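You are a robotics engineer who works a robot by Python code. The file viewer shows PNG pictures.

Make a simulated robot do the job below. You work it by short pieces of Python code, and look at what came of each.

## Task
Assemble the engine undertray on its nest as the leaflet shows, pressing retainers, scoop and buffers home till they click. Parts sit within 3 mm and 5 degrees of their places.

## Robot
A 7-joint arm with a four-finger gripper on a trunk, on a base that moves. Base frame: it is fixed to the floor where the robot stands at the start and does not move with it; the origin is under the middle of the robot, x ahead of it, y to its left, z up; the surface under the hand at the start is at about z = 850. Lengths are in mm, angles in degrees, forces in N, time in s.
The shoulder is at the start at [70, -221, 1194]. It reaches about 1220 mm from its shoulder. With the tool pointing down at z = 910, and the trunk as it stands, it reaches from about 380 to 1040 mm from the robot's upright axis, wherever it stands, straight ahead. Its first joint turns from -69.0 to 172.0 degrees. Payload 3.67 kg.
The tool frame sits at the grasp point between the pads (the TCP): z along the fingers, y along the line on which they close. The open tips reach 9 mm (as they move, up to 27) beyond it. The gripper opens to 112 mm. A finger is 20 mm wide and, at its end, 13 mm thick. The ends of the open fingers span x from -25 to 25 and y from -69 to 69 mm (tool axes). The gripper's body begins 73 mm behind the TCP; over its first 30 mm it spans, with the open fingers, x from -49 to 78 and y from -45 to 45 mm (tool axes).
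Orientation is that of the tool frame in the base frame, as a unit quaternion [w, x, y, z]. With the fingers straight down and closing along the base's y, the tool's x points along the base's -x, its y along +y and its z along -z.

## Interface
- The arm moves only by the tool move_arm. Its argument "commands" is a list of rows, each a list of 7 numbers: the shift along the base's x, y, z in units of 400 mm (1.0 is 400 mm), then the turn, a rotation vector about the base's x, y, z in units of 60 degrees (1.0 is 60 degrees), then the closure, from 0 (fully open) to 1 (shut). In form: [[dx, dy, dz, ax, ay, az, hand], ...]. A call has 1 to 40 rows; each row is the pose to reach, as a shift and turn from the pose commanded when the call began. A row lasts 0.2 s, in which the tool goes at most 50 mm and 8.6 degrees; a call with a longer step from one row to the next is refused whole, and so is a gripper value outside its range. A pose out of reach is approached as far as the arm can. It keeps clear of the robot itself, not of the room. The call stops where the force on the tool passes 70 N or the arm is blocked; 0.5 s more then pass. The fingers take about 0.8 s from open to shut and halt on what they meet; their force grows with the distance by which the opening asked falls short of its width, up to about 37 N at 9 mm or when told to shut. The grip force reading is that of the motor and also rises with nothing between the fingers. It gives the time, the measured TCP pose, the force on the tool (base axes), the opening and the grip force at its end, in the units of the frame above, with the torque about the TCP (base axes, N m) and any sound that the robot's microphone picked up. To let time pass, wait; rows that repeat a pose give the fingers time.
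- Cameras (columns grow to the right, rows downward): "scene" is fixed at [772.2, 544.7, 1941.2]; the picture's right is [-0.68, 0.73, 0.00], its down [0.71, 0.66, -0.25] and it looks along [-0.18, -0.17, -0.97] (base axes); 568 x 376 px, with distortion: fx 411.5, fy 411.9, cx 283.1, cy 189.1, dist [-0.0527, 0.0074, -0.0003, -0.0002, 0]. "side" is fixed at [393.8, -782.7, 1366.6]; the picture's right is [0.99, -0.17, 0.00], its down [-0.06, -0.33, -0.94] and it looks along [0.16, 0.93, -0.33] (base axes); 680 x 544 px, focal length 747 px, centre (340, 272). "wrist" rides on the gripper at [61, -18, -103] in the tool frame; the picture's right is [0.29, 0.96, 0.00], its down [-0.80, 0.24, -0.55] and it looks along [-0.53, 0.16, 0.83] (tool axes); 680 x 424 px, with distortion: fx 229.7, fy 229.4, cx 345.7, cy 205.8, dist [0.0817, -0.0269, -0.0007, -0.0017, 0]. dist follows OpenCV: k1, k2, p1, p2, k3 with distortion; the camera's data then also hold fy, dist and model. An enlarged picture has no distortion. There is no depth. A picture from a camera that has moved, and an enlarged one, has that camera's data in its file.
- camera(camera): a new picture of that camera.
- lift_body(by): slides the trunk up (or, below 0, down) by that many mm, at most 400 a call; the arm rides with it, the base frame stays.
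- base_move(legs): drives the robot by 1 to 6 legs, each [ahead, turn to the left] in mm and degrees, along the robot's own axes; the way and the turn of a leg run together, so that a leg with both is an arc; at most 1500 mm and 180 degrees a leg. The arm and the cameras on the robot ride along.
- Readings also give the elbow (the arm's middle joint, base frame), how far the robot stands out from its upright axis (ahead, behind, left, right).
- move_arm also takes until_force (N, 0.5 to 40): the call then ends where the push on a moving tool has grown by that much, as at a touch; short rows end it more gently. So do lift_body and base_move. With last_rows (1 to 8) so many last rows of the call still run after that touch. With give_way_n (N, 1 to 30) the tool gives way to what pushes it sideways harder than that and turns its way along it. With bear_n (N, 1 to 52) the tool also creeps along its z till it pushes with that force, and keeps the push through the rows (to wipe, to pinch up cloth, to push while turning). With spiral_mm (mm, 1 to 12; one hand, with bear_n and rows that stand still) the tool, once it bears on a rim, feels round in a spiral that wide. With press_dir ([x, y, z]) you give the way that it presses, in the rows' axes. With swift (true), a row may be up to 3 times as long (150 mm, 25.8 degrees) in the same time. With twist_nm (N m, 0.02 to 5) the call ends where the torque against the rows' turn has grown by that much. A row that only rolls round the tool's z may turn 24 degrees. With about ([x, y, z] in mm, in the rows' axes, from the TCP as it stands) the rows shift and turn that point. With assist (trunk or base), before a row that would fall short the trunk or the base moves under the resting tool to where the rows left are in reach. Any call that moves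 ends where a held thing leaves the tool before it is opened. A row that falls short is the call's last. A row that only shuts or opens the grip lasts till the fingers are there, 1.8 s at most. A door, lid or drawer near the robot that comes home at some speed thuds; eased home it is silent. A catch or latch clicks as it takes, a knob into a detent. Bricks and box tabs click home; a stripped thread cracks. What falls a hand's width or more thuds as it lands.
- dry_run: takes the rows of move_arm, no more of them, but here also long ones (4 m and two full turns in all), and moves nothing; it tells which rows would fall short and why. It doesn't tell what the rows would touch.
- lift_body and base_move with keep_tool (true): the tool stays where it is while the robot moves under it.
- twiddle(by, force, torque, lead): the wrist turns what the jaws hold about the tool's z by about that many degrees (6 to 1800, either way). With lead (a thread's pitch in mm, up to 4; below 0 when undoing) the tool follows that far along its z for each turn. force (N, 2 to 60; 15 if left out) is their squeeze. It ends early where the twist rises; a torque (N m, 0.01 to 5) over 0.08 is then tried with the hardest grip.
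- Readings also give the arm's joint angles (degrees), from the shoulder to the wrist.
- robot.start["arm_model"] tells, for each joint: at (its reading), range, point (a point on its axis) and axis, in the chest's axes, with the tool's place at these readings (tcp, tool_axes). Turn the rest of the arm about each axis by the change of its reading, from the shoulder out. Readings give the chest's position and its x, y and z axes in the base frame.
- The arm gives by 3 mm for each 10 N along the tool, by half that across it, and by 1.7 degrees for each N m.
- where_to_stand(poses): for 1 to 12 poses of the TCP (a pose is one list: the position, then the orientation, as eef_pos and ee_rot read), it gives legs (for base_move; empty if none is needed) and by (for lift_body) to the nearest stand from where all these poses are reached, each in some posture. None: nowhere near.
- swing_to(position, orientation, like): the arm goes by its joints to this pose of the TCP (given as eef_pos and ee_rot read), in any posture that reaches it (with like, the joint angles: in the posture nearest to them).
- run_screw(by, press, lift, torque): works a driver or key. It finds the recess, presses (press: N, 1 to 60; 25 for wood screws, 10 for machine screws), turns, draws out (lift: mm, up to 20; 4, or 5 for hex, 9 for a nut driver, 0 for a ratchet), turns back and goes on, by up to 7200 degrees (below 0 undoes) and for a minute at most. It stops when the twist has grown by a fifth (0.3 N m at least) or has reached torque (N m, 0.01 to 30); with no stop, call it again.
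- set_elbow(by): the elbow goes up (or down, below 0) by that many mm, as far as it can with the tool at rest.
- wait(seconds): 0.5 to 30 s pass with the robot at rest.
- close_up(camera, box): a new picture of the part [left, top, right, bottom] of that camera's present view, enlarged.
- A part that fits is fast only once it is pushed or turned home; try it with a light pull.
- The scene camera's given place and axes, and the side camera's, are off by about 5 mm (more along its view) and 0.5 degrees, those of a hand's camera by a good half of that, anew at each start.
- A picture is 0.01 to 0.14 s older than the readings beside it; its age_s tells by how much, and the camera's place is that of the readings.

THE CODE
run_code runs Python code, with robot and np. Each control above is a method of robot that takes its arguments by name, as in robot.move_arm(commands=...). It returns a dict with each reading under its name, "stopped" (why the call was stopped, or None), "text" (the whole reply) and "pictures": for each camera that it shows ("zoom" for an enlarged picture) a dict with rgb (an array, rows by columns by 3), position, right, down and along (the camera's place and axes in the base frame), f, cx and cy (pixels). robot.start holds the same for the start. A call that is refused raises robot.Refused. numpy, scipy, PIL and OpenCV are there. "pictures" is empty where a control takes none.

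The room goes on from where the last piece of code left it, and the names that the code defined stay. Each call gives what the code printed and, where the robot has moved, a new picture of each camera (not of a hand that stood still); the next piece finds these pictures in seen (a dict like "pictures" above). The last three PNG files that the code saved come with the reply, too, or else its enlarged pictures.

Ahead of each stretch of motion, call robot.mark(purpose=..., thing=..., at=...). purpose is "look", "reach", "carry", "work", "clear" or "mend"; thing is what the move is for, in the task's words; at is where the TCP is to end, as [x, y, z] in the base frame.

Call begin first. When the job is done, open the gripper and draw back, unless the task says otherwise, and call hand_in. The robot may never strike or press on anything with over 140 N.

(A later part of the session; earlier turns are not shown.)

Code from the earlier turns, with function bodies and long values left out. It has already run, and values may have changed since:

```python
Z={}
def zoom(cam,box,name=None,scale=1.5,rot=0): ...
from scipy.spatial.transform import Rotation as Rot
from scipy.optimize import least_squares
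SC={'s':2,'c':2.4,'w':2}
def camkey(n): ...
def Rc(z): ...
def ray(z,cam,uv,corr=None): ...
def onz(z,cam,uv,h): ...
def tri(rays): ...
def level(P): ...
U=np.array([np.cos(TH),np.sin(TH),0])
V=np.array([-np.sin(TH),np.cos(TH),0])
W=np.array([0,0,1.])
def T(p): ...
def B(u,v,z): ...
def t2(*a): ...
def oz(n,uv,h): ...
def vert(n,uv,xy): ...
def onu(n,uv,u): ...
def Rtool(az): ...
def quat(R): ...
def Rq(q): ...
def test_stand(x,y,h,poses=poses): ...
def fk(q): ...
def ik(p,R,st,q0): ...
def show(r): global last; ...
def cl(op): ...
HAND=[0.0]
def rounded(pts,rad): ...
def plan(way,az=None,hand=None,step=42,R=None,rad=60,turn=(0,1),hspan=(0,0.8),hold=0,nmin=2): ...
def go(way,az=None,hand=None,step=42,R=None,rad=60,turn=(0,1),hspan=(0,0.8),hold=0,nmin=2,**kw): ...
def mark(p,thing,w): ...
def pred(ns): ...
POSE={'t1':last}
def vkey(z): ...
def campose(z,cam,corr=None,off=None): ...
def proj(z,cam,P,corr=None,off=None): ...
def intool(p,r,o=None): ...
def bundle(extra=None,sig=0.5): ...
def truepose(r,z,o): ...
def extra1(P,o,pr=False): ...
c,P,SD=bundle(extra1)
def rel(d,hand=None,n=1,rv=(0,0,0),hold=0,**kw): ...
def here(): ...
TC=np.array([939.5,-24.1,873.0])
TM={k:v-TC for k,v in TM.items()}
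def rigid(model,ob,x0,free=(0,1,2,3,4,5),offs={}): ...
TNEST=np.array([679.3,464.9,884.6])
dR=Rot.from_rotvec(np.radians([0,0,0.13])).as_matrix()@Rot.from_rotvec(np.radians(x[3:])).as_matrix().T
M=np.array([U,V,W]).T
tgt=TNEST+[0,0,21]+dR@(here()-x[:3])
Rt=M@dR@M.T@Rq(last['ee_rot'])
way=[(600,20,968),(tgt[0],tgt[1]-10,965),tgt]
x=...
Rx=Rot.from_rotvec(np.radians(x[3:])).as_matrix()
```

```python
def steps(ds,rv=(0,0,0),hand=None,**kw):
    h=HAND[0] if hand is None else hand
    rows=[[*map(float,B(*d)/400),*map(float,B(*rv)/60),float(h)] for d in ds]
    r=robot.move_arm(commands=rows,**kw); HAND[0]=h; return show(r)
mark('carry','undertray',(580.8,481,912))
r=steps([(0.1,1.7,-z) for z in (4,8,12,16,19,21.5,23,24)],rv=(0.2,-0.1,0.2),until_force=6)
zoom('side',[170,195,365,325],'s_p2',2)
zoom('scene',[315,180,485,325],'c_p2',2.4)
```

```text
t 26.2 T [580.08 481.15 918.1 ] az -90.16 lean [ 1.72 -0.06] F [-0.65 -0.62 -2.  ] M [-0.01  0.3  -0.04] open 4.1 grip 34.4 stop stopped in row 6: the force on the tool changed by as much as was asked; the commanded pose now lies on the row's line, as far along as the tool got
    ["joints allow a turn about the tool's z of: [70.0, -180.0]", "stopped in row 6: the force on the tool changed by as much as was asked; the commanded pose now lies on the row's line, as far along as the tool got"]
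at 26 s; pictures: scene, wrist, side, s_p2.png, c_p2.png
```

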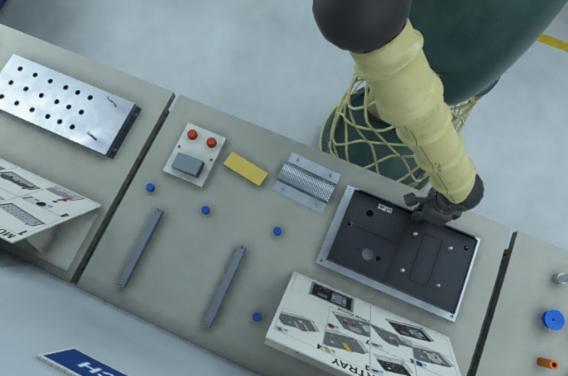

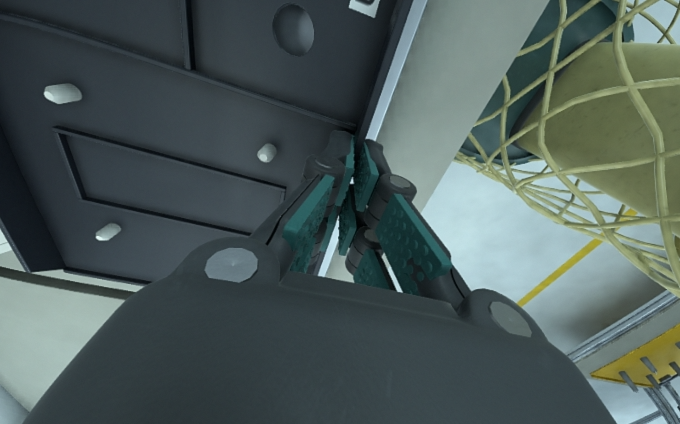

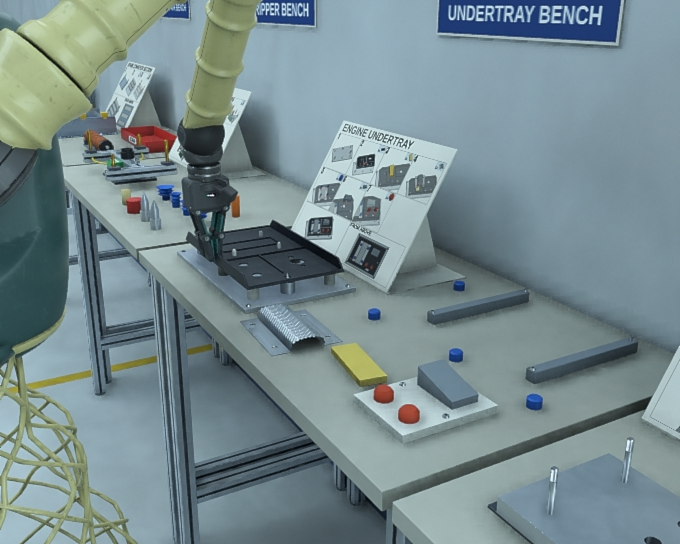

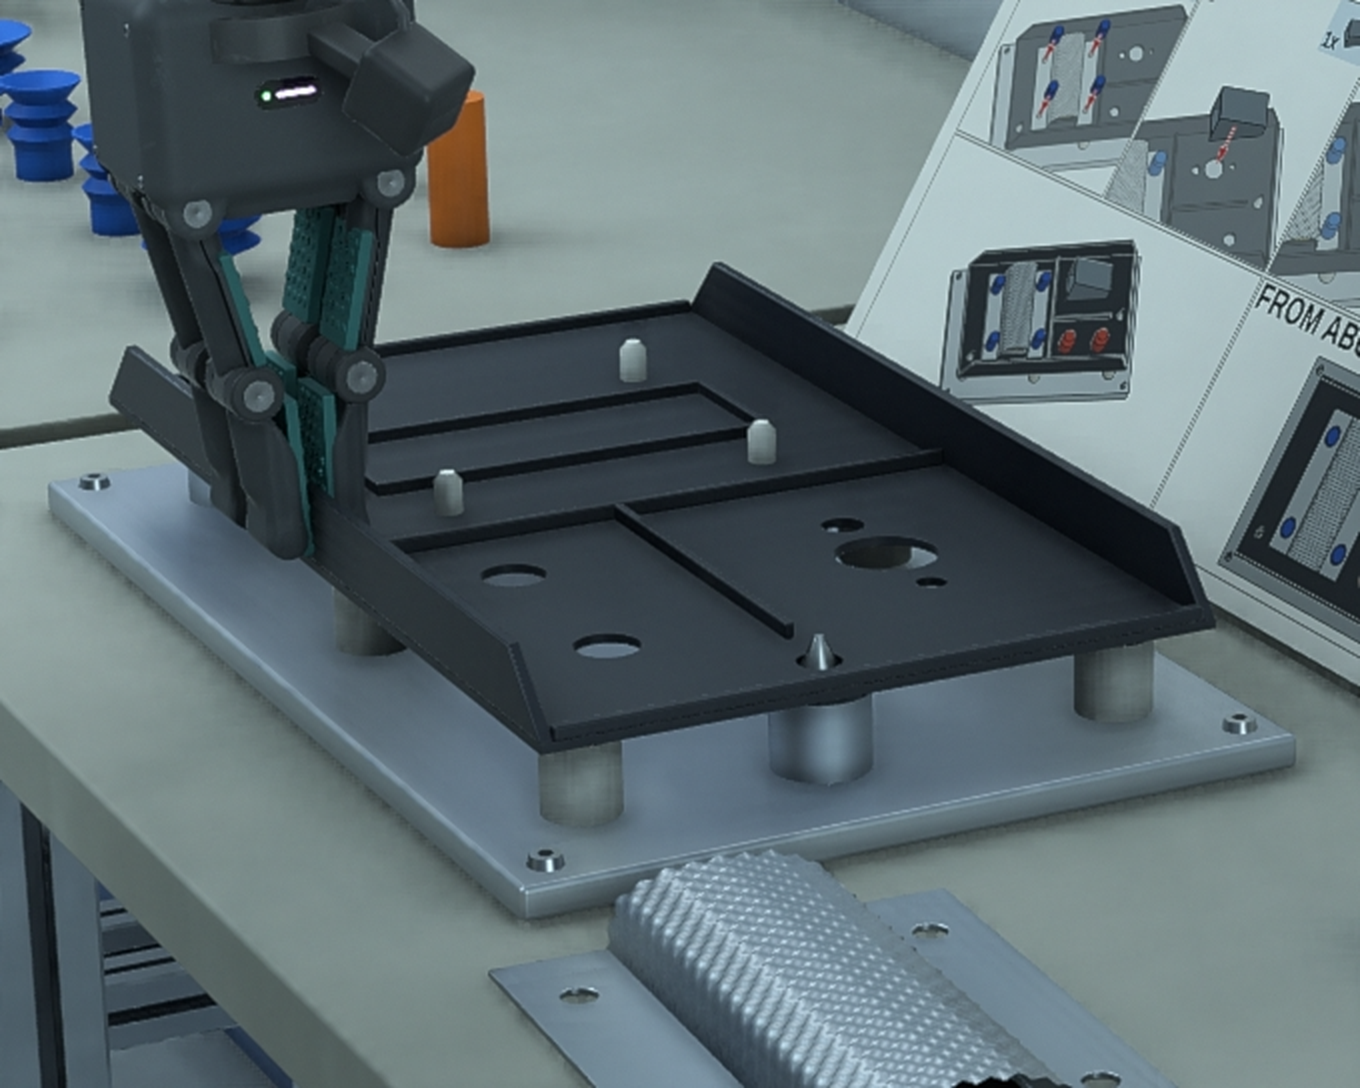

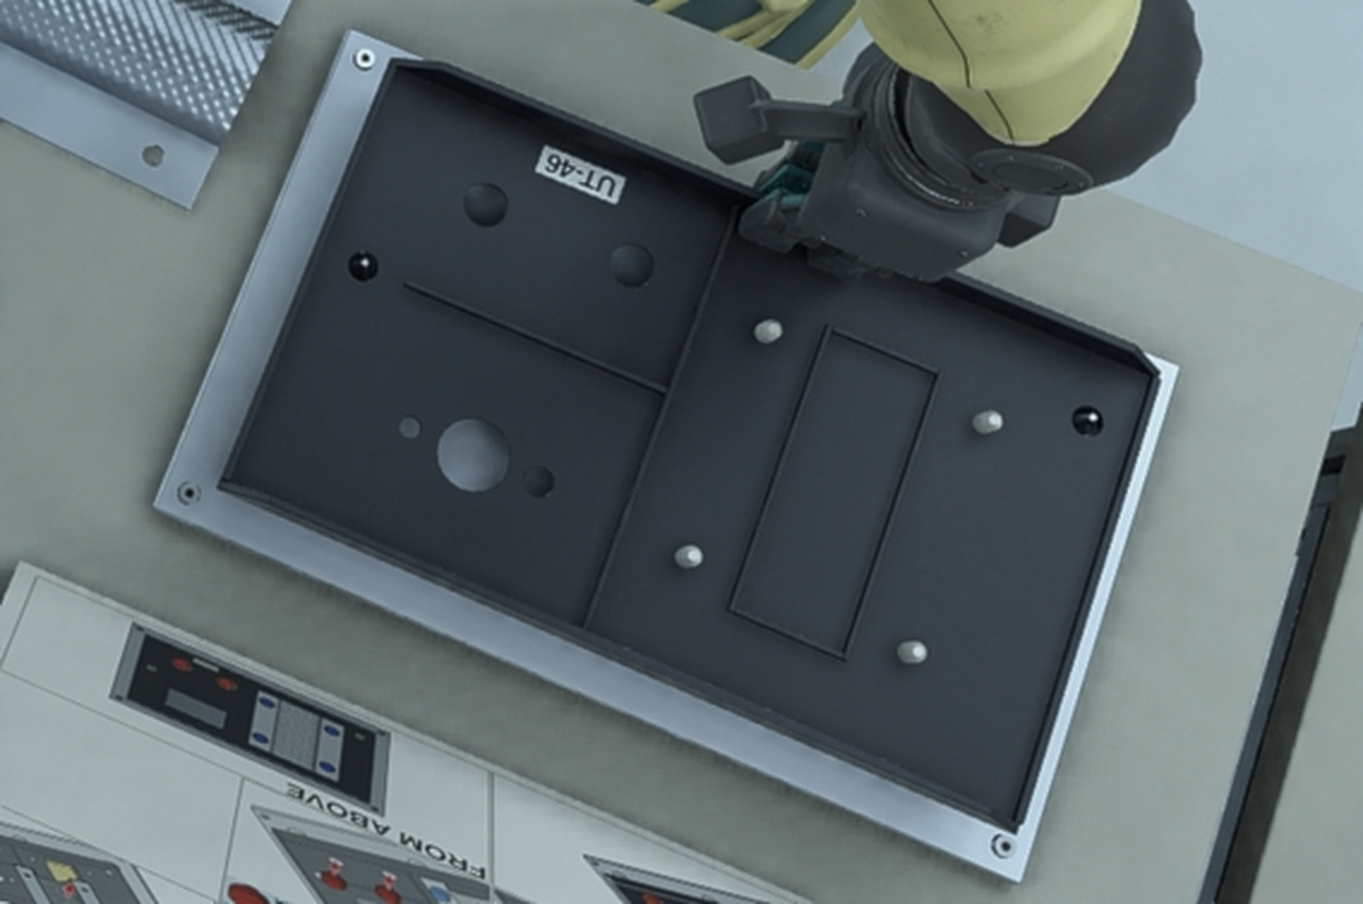

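```python
x=rigid(TM,{'s_p2':{'stFL':(632,341),'stFM':(761,421),'stNM':(447,471),'scB':(886,552),'scM':(842,524),'scS':(931,582),'phR':(819,660),'bhL':(513,575),'bhR':(607,645)},
 'c_p2':{'phR':(363,267),'phL':(1087,420),'stNM':(771,329),'stNL':(993,420),'stFM':(692,555),'stFL':(917,652),'scB':(473,455),'scM':(538,481),'scS':(409,427),'bhL':(631,265),'bhR':(486,204)}},list(TNEST)+[0,0,0])
Rx=Rot.from_rotvec(np.radians(x[3:])).as_matrix()
for a,b in (('phL','pinL'),('phR','pinR')): print(T(P[b])-(x[:3]+Rx@TM[a]))
dz=x[2]-884.6+0.7
r=steps([(0,0.2,-dz*f) for f in (.25,.5,.75,1)],until_force=15)
```

```text
rigid [679.62 465.6  890.11   0.27  -0.16  -0.06] rms 0.29 max 0.8
[-0.74 -1.22  5.51]
[ 0.09 -0.2   7.15]
t 27.2 T [580.1  480.93 912.8 ] az -90.00 lean [ 1.72 -0.06] F [-3.13 -3.65 -1.8 ] M [0.06 0.32 0.2 ] open 4.1 grip 34.6 stop None
    ["joints allow a turn about the tool's z of: [70.0, -180.0]"]
at 27 s; pictures: scene, wrist, side
```

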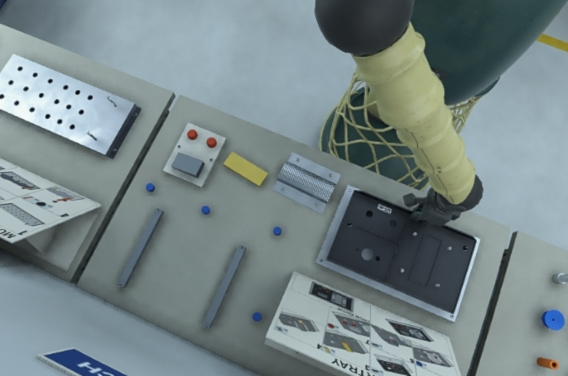

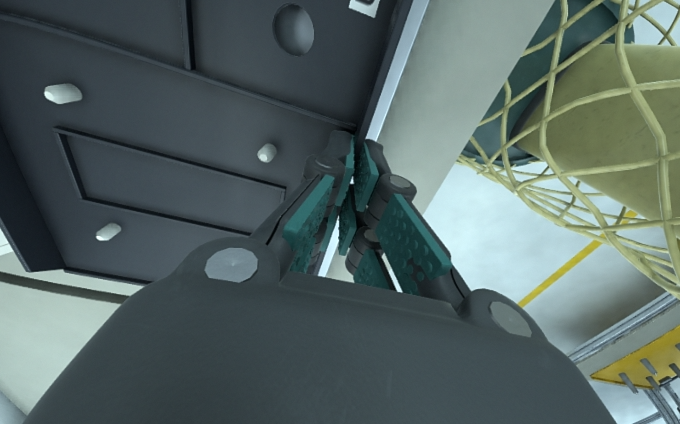

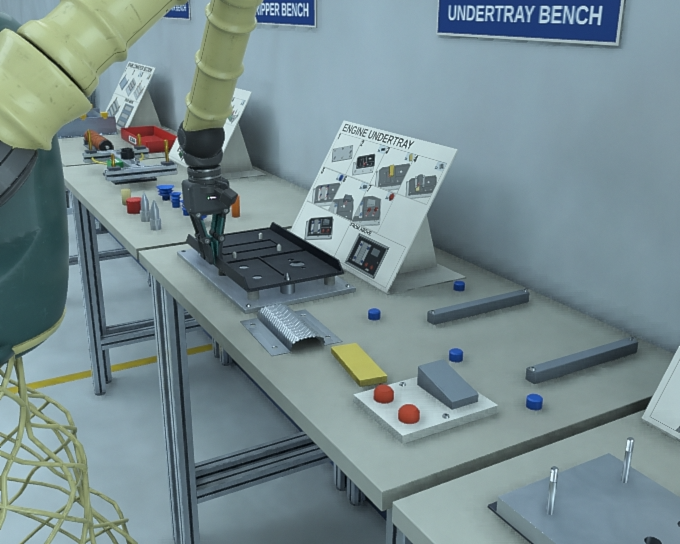

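```python
zoom('side',[235,250,355,315],'s_p3',2)
zoom('scene',[200,138,295,200],'c_pad',2.4)
zoom('side',[305,325,418,400],'s_pad',2)
print('pad', [T(t2(('s_shield',a),('c_parts',b))) for a,b in [((1030,838),(614,264)),((1256,797),(555,345)),((998,526),(797,492)),((792,562),(855,408))]])
```

```text
pad [array([604.39, -52.51, 860.54]), array([646.59, -59.63, 861.14]), array([664.41,  58.79, 861.02]), array([622.25,  65.65, 860.2 ])]
at 27 s; pictures: s_p3.png, c_pad.png, s_pad.png
```

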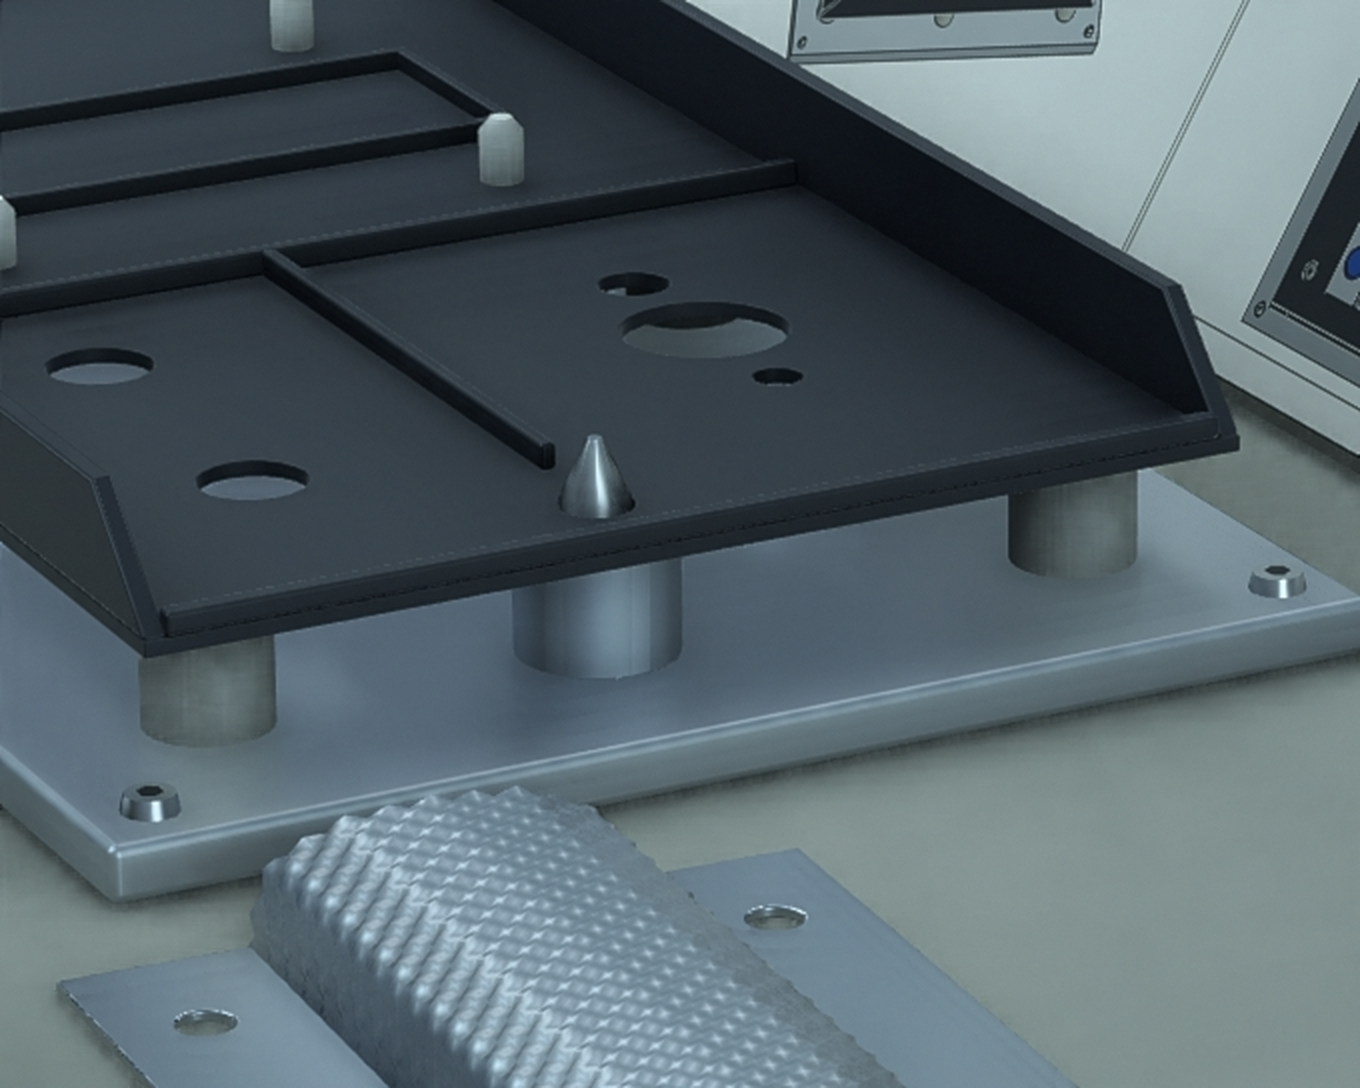

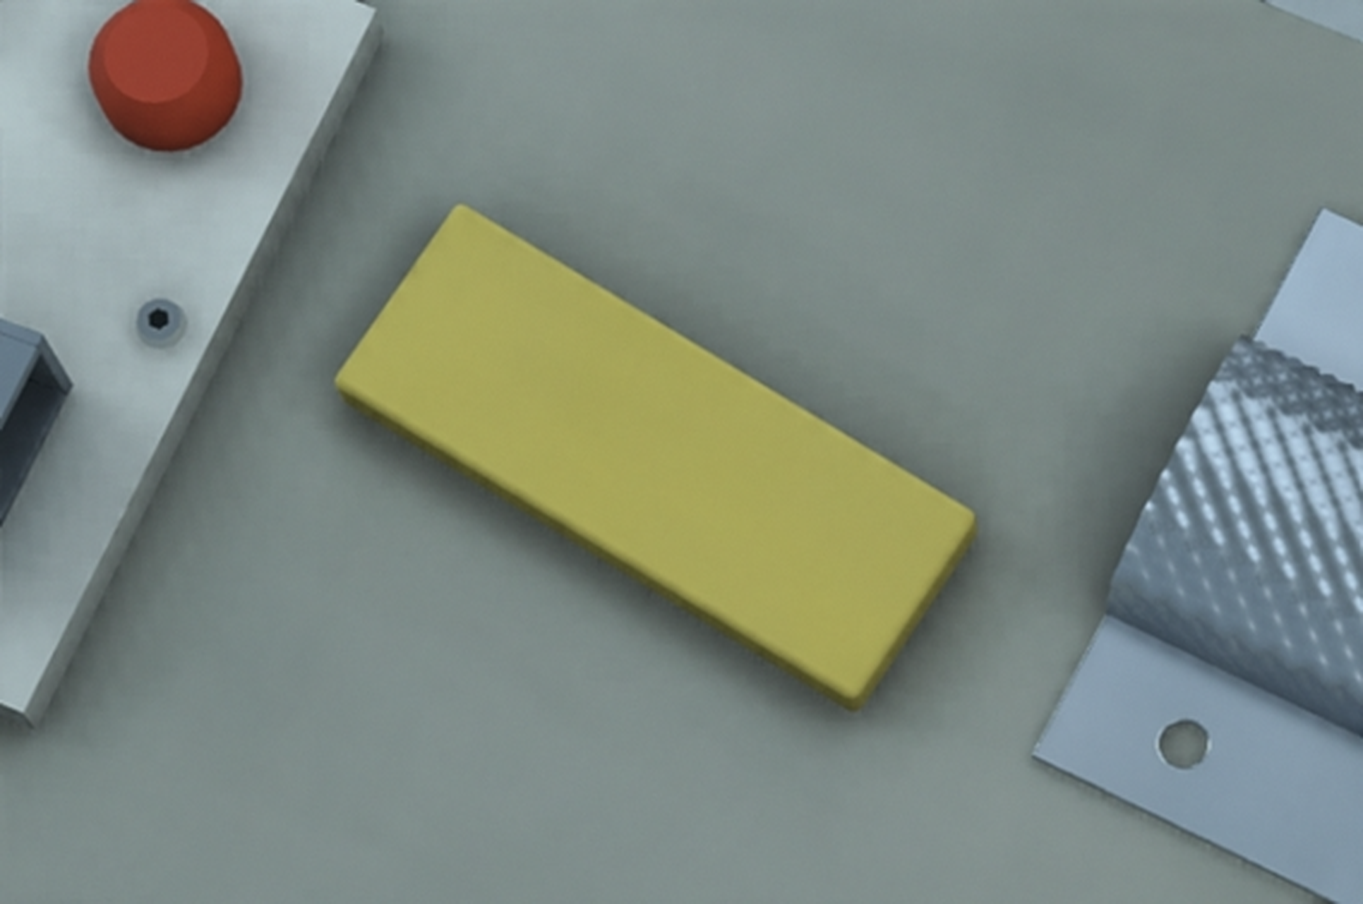

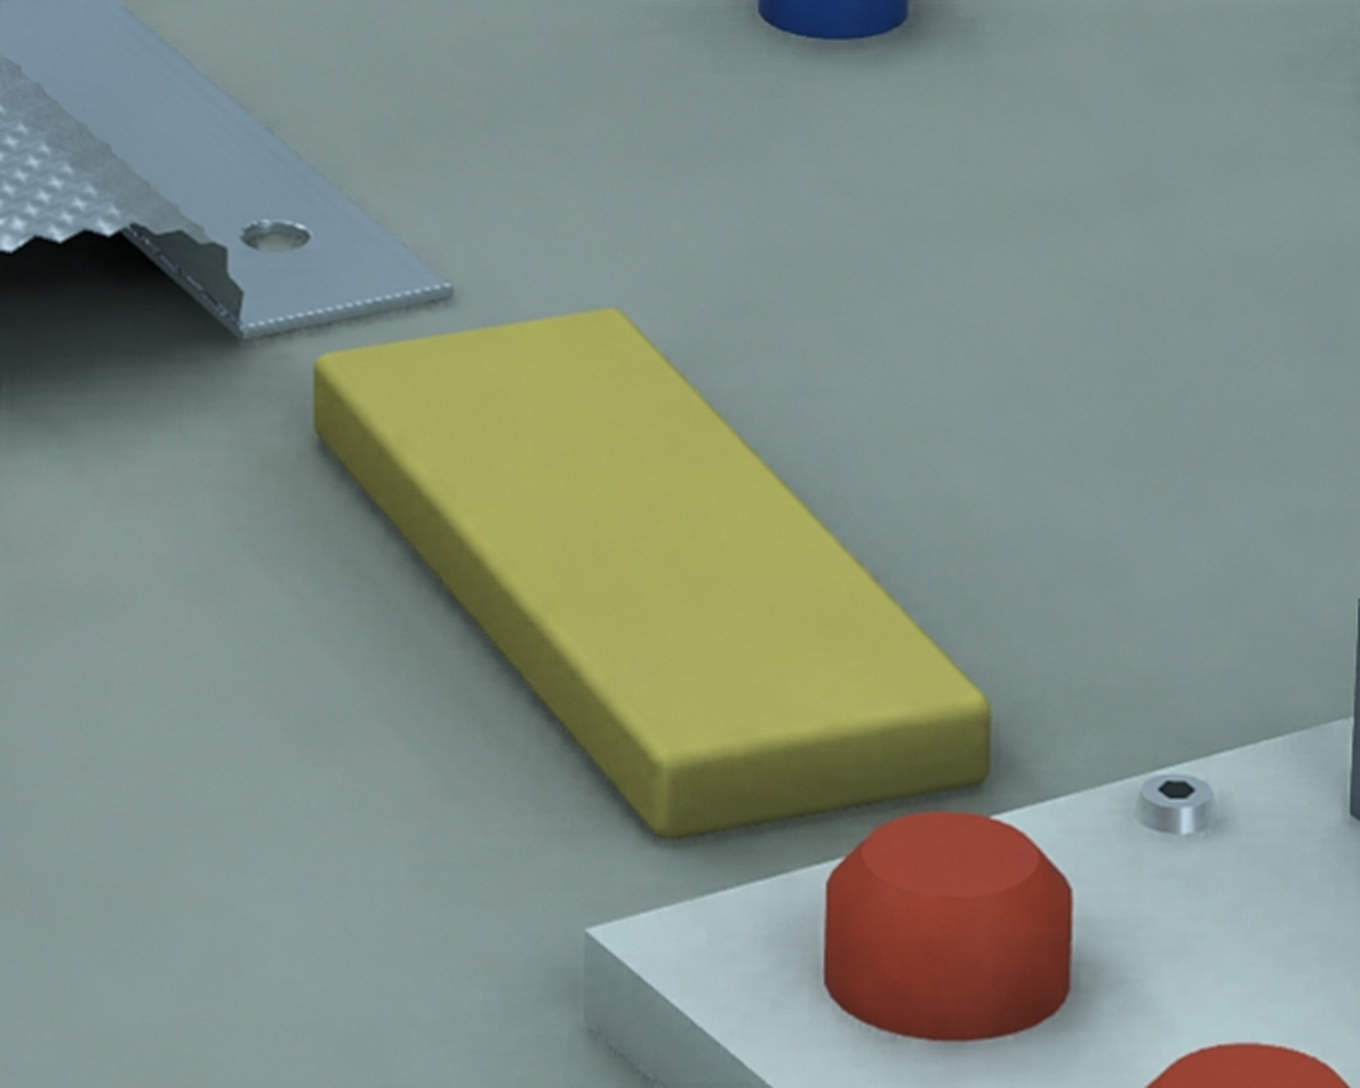

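```python
mark('clear','undertray',(580,481,950))
r=rel((0,0,0.5),hand=cl(22),hold=1)
mark('reach','foam pad',(634.4,3.1,882))
h=here()
r=go([h+[-1,0,70],(634.4,3.1,955),(634.4,3.1,882)],az=-98.6,hand=cl(62),rad=45,turn=(0.1,0.8),hspan=(0.1,0.6))
zoom('side',[305,315,418,400],'s_g1',2)
zoom('wrist',[190,20,540,290],'w_g1',2)
```

```text
t 28.4 T [581.35 481.43 912.5 ] az -90.00 lean [ 1.72 -0.06] F [ 0.48  0.15 -0.5 ] M [-0.01  0.01 -0.01] open 21.9 grip 0.1 stop None
    ["joints allow a turn about the tool's z of: [70.0, -180.0]"]
t 32.4 T [635.03   2.69 882.8 ] az -98.34 lean [-0.22  0.14] F [-0.12  0.26 -0.9 ] M [-0.02 -0.    0.02] open 61.3 grip 0.0 stop None
    ["joints allow a turn about the tool's z of: [330.0, -140.0]"]
at 32 s; pictures: scene, wrist, side, s_g1.png, w_g1.png
```

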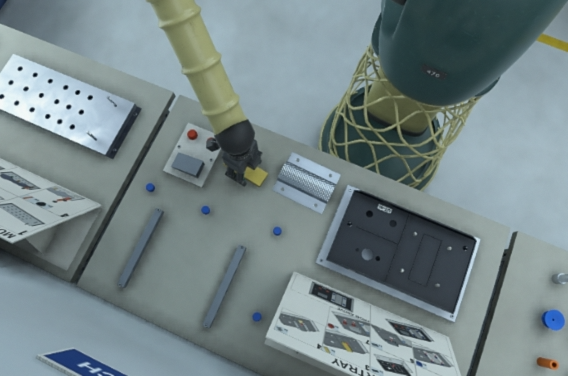

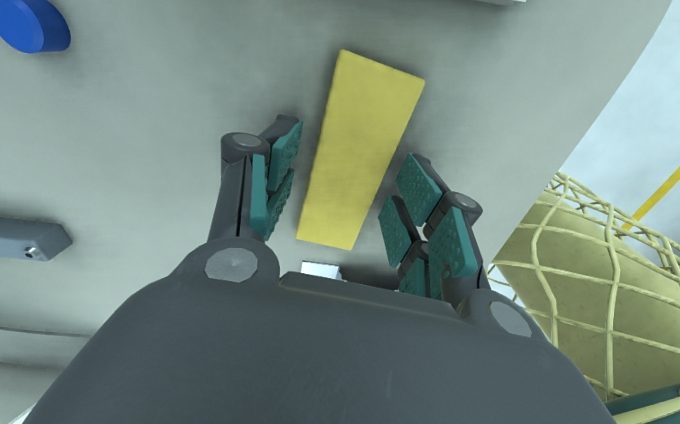

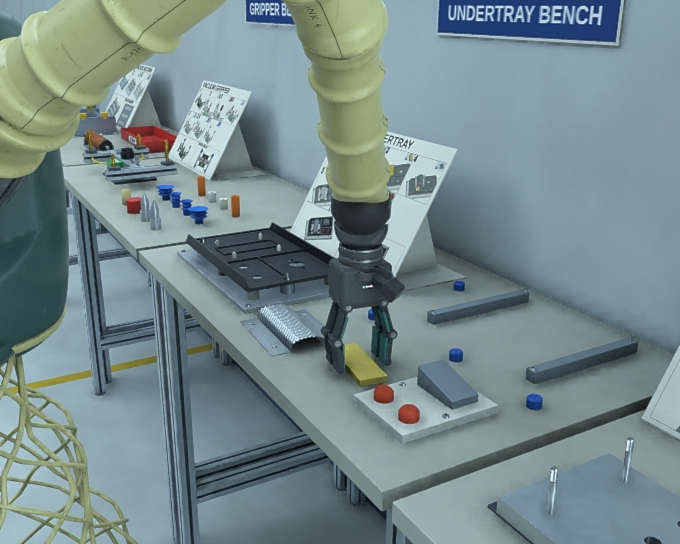

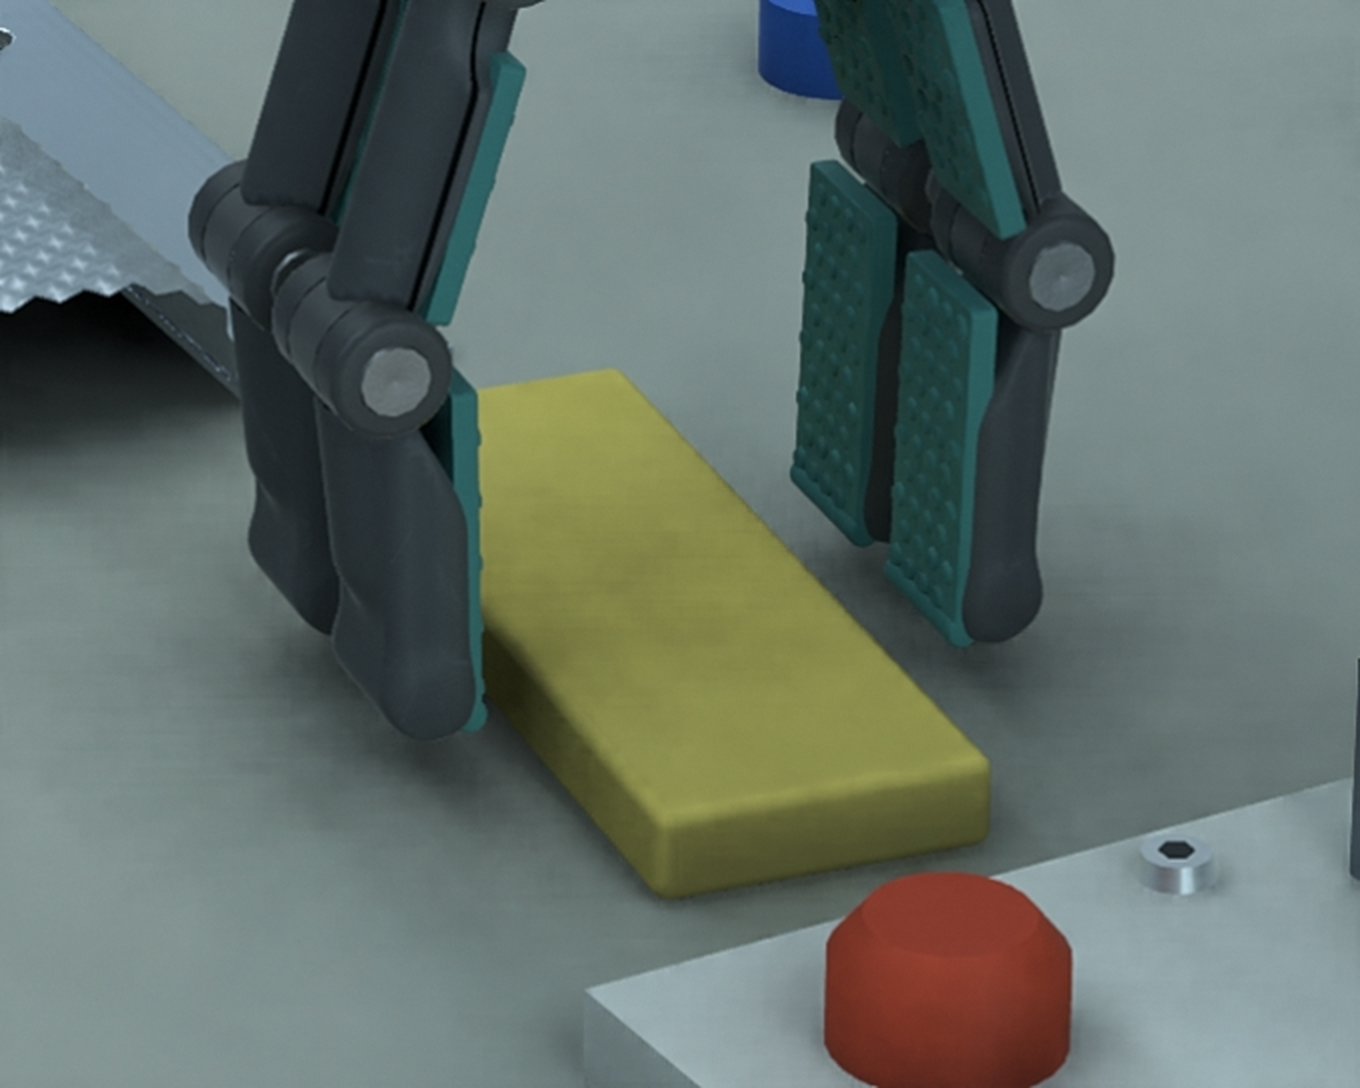

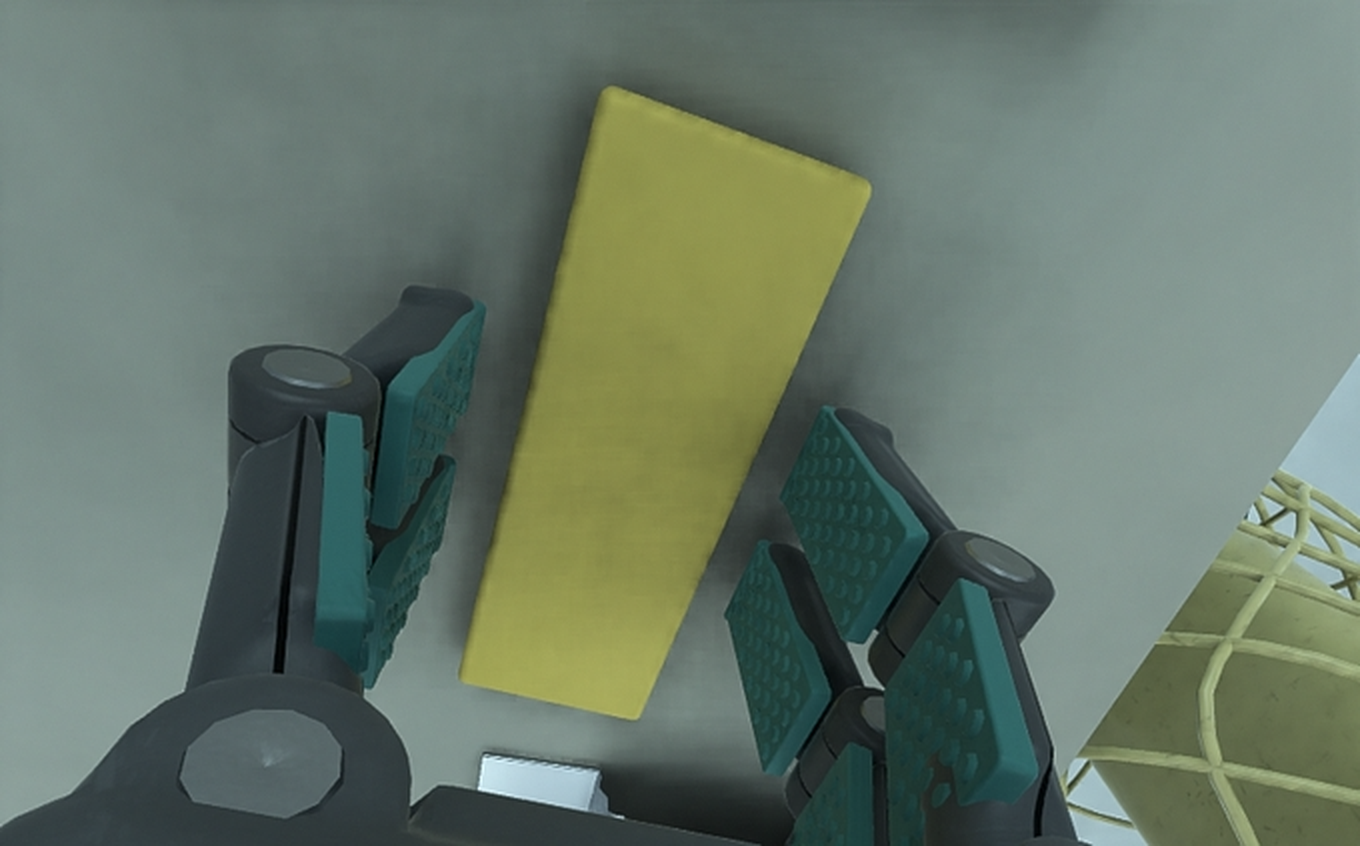

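```python
# wrist camera in the tool frame
acc=[(Rq(r['ee_rot']).T@(campose(Z[n],'wrist')[0]-np.array(r['eef_pos'])),Rq(r['ee_rot']).T@campose(Z[n],'wrist')[1]) for r,n in ((robot.start,'w_a'),(POSE['t1'],'w_t1'),(POSE['t2'],'w_t3'),(last,'w_g1'))]
print([a[0] for a in acc]); CP=np.mean([a[0] for a in acc],0); CR=Rot.from_matrix([a[1] for a in acc]).mean().as_matrix()
def tproj(z,Pt):
    q=(np.asarray(Pt,float)-CP)@CR; return np.stack([z['cx']+z['f']*q[...,0]/q[...,2], z['cy']+z.get('fy',z['f'])*q[...,1]/q[...,2]],-1)
def tray_(z,uv): return CP,CR@np.array([(uv[0]-z['cx'])/z['f'],(uv[1]-z['cy'])/z.get('fy',z['f']),1])
def ton(n,uv,val,ax=2):
    p,d=tray_(Z[n],np.array(uv)/2); return p+d*(val-p[ax])/d[ax]
for zz in (20,21,22): print(zz,[ton('w_g1',a,zz) for a in [(604,88),(874,188),(638,721),(458,682)]])
print('caps',ton('w_g1',(1001,559),26,0),ton('w_g1',(306,368),26,0),'tips',ton('w_g1',(826,406),24.6,0),ton('w_g1',(485,305),24.6,0),'base',ton('w_g1',(266,761),26,0))
print('tri',[T(t2(('s_g1',a),('w_g1',b))) for a,b in [((396,382),(1001,559)),((1061,276),(306,368)),((482,728),(826,406)),((955,643),(485,305))]])
print('rim top',T(vert('s_f1',(549,765),oz('s_f1',(549,792),873))),T(vert('s_f1',(1234,603),oz('s_f1',(1233,624),873))),T(oz('s_f1',(324,672),873)))
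zoom('scene',[315,180,485,325],'c_p4',2.4)
zoom('side',[185,215,345,300],'s_p4',2)
```

```text
[array([  61.11,  -17.15, -105.92]), array([  61.1 ,  -18.11, -105.44]), array([  62.34,  -18.86, -106.8 ]), array([  61.44,  -19.3 , -106.11])]
20 [array([ 59.49, -20.42,  20.  ]), array([59.11, 22.2 , 20.  ]), array([-58.01,  21.6 ,  20.  ]), array([-58.1 , -21.13,  20.  ])]
21 [array([ 59.48, -20.44,  21.  ]), array([59.09, 22.52, 21.  ]), array([-58.96,  21.92,  21.  ]), array([-59.05, -21.15,  21.  ])]
22 [array([ 59.46, -20.46,  22.  ]), array([59.07, 22.84, 22.  ]), array([-59.9 ,  22.24,  22.  ]), array([-60.  , -21.17,  22.  ])]
caps [ 26.    43.66 -24.94] [ 26.   -44.02 -25.47] tips [24.6  31.55 23.36] [ 24.6  -31.16  22.19] base [ 26.   -28.09 -77.93]
tri [array([588.23, -16.36, 906.93]), array([675.78, -28.95, 906.87]), array([600.43, -16.74, 857.89]), array([663.39, -25.71, 858.11])]
rim top [876.24  13.34 877.03] [1003.39   13.57  876.26] [876.16  62.35 873.  ]
at 32 s; pictures: c_p4.png, s_p4.png
```

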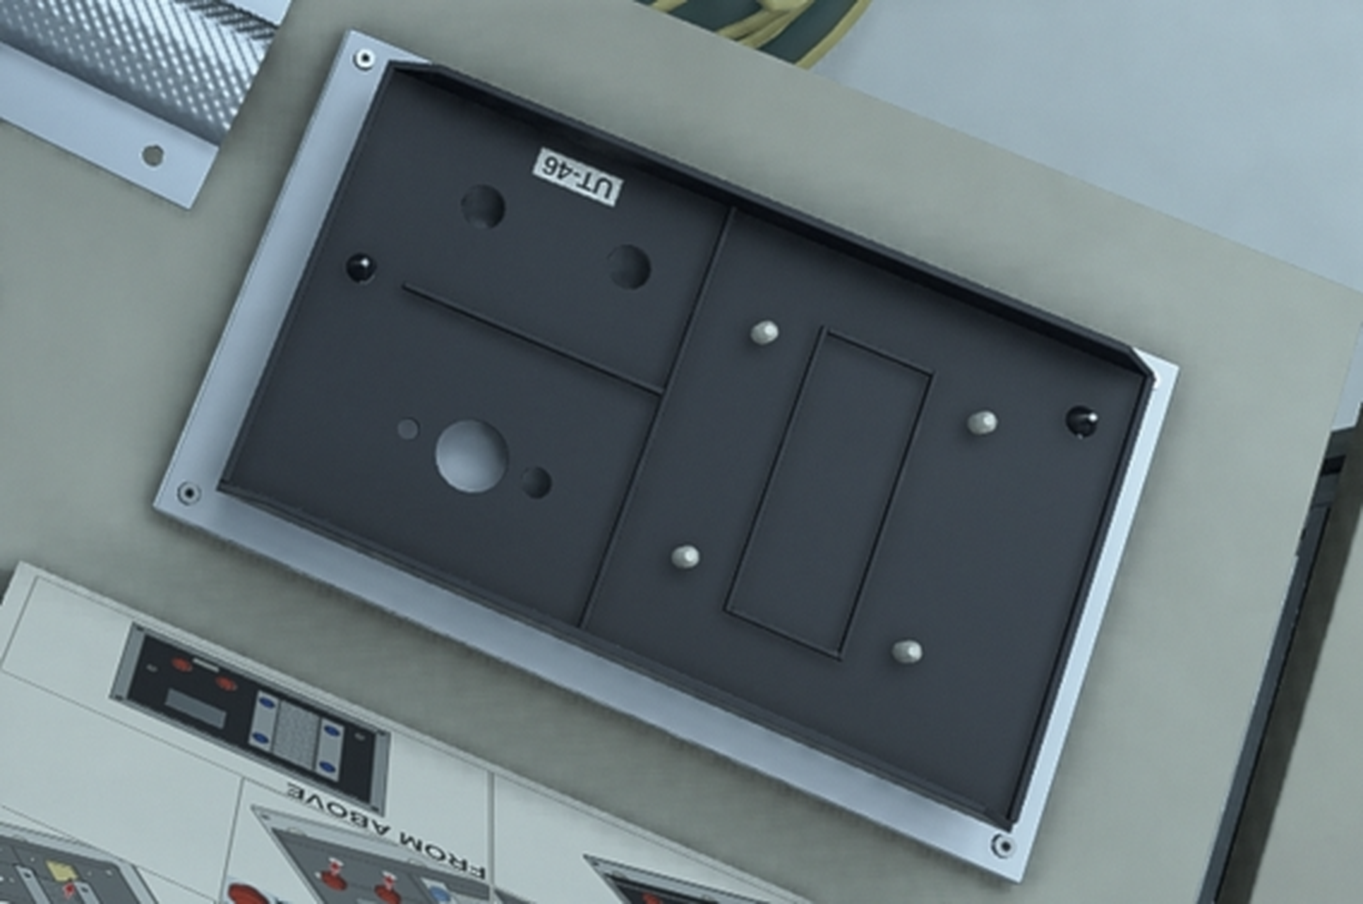

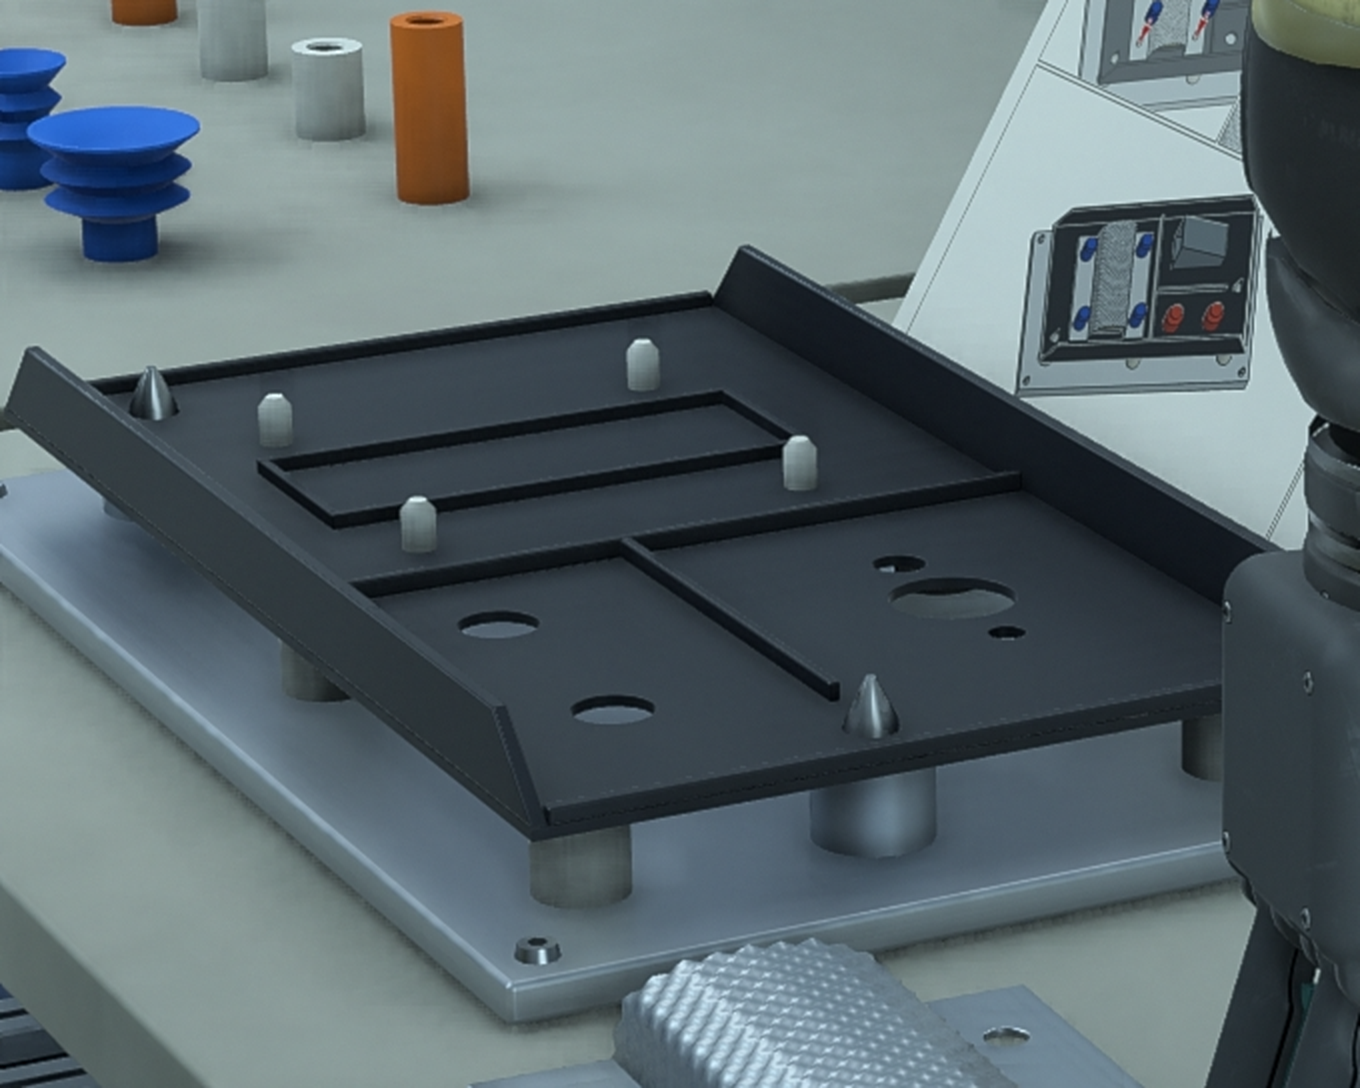

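```python
XT=rigid(TM,{'s_p4':{'stFL':(642,341),'stFM':(799,439),'stNM':(417,499),'stNL':(274,396),'scB':(952,597),'scM':(899,564),'scS':(1007,632),'bhL':(498,624),'bhR':(613,709)},
 'c_p4':{'phR':(361,268),'phL':(1082,421),'stNM':(768,330),'stNL':(988,421),'stFM':(689,555),'stFL':(912,651),'scB':(471,456),'scM':(536,482),'scS':(408,428),'bhL':(628,266),'bhR':(483,206)}},list(TNEST)+[0,0,0])
def ontray(p): return XT[:3]+Rot.from_rotvec(np.radians(XT[3:])).apply(p)
PK=ontray([0,62.1,0]); print(PK)
r=steps([(-0.4,0,-1.3)]*3,hand=cl(39))
mark('carry','foam pad',(PK[0],PK[1],917))
h=here()
way=[h+[0,0,85],(PK[0],PK[1],985),(PK[0],PK[1],927)]
print(robot.dry_run(commands=plan(way,az=-180))['text'])
if r['grasp_force']>5: r=go(way,az=-180,rad=55,turn=(0.08,0.85))
zoom('wrist',[190,20,540,290],'w_g2',2)
```

```text
rigid [679.32 465.64 884.5   -0.02   0.03   0.01] rms 0.26 max 0.8
[679.31 527.74 884.48]
t 33.1 T [633.2   4.1 882.1] az -98.25 lean [-0.26 -0.02] F [-0.62  1.82  3.8 ] M [-0.01  0.05  0.  ] open 44.1 grip 17.4 stop None
    ['mean force: [1.03, 0.45, 3.97]', "joints allow a turn about the tool's z of: [330.0, -140.0]"]
every row is in reach
t 37.0 T [678.5  528.09 925.8 ] az 179.86 lean [-0.17 -0.32] F [ 0.79  0.14 -0.2 ] M [ 0.01 -0.04 -0.01] open 44.1 grip 17.7 stop None
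    ["joints allow a turn about the tool's z of: [10.0, -260.0]"]
at 37 s; pictures: scene, wrist, side, w_g2.png
```

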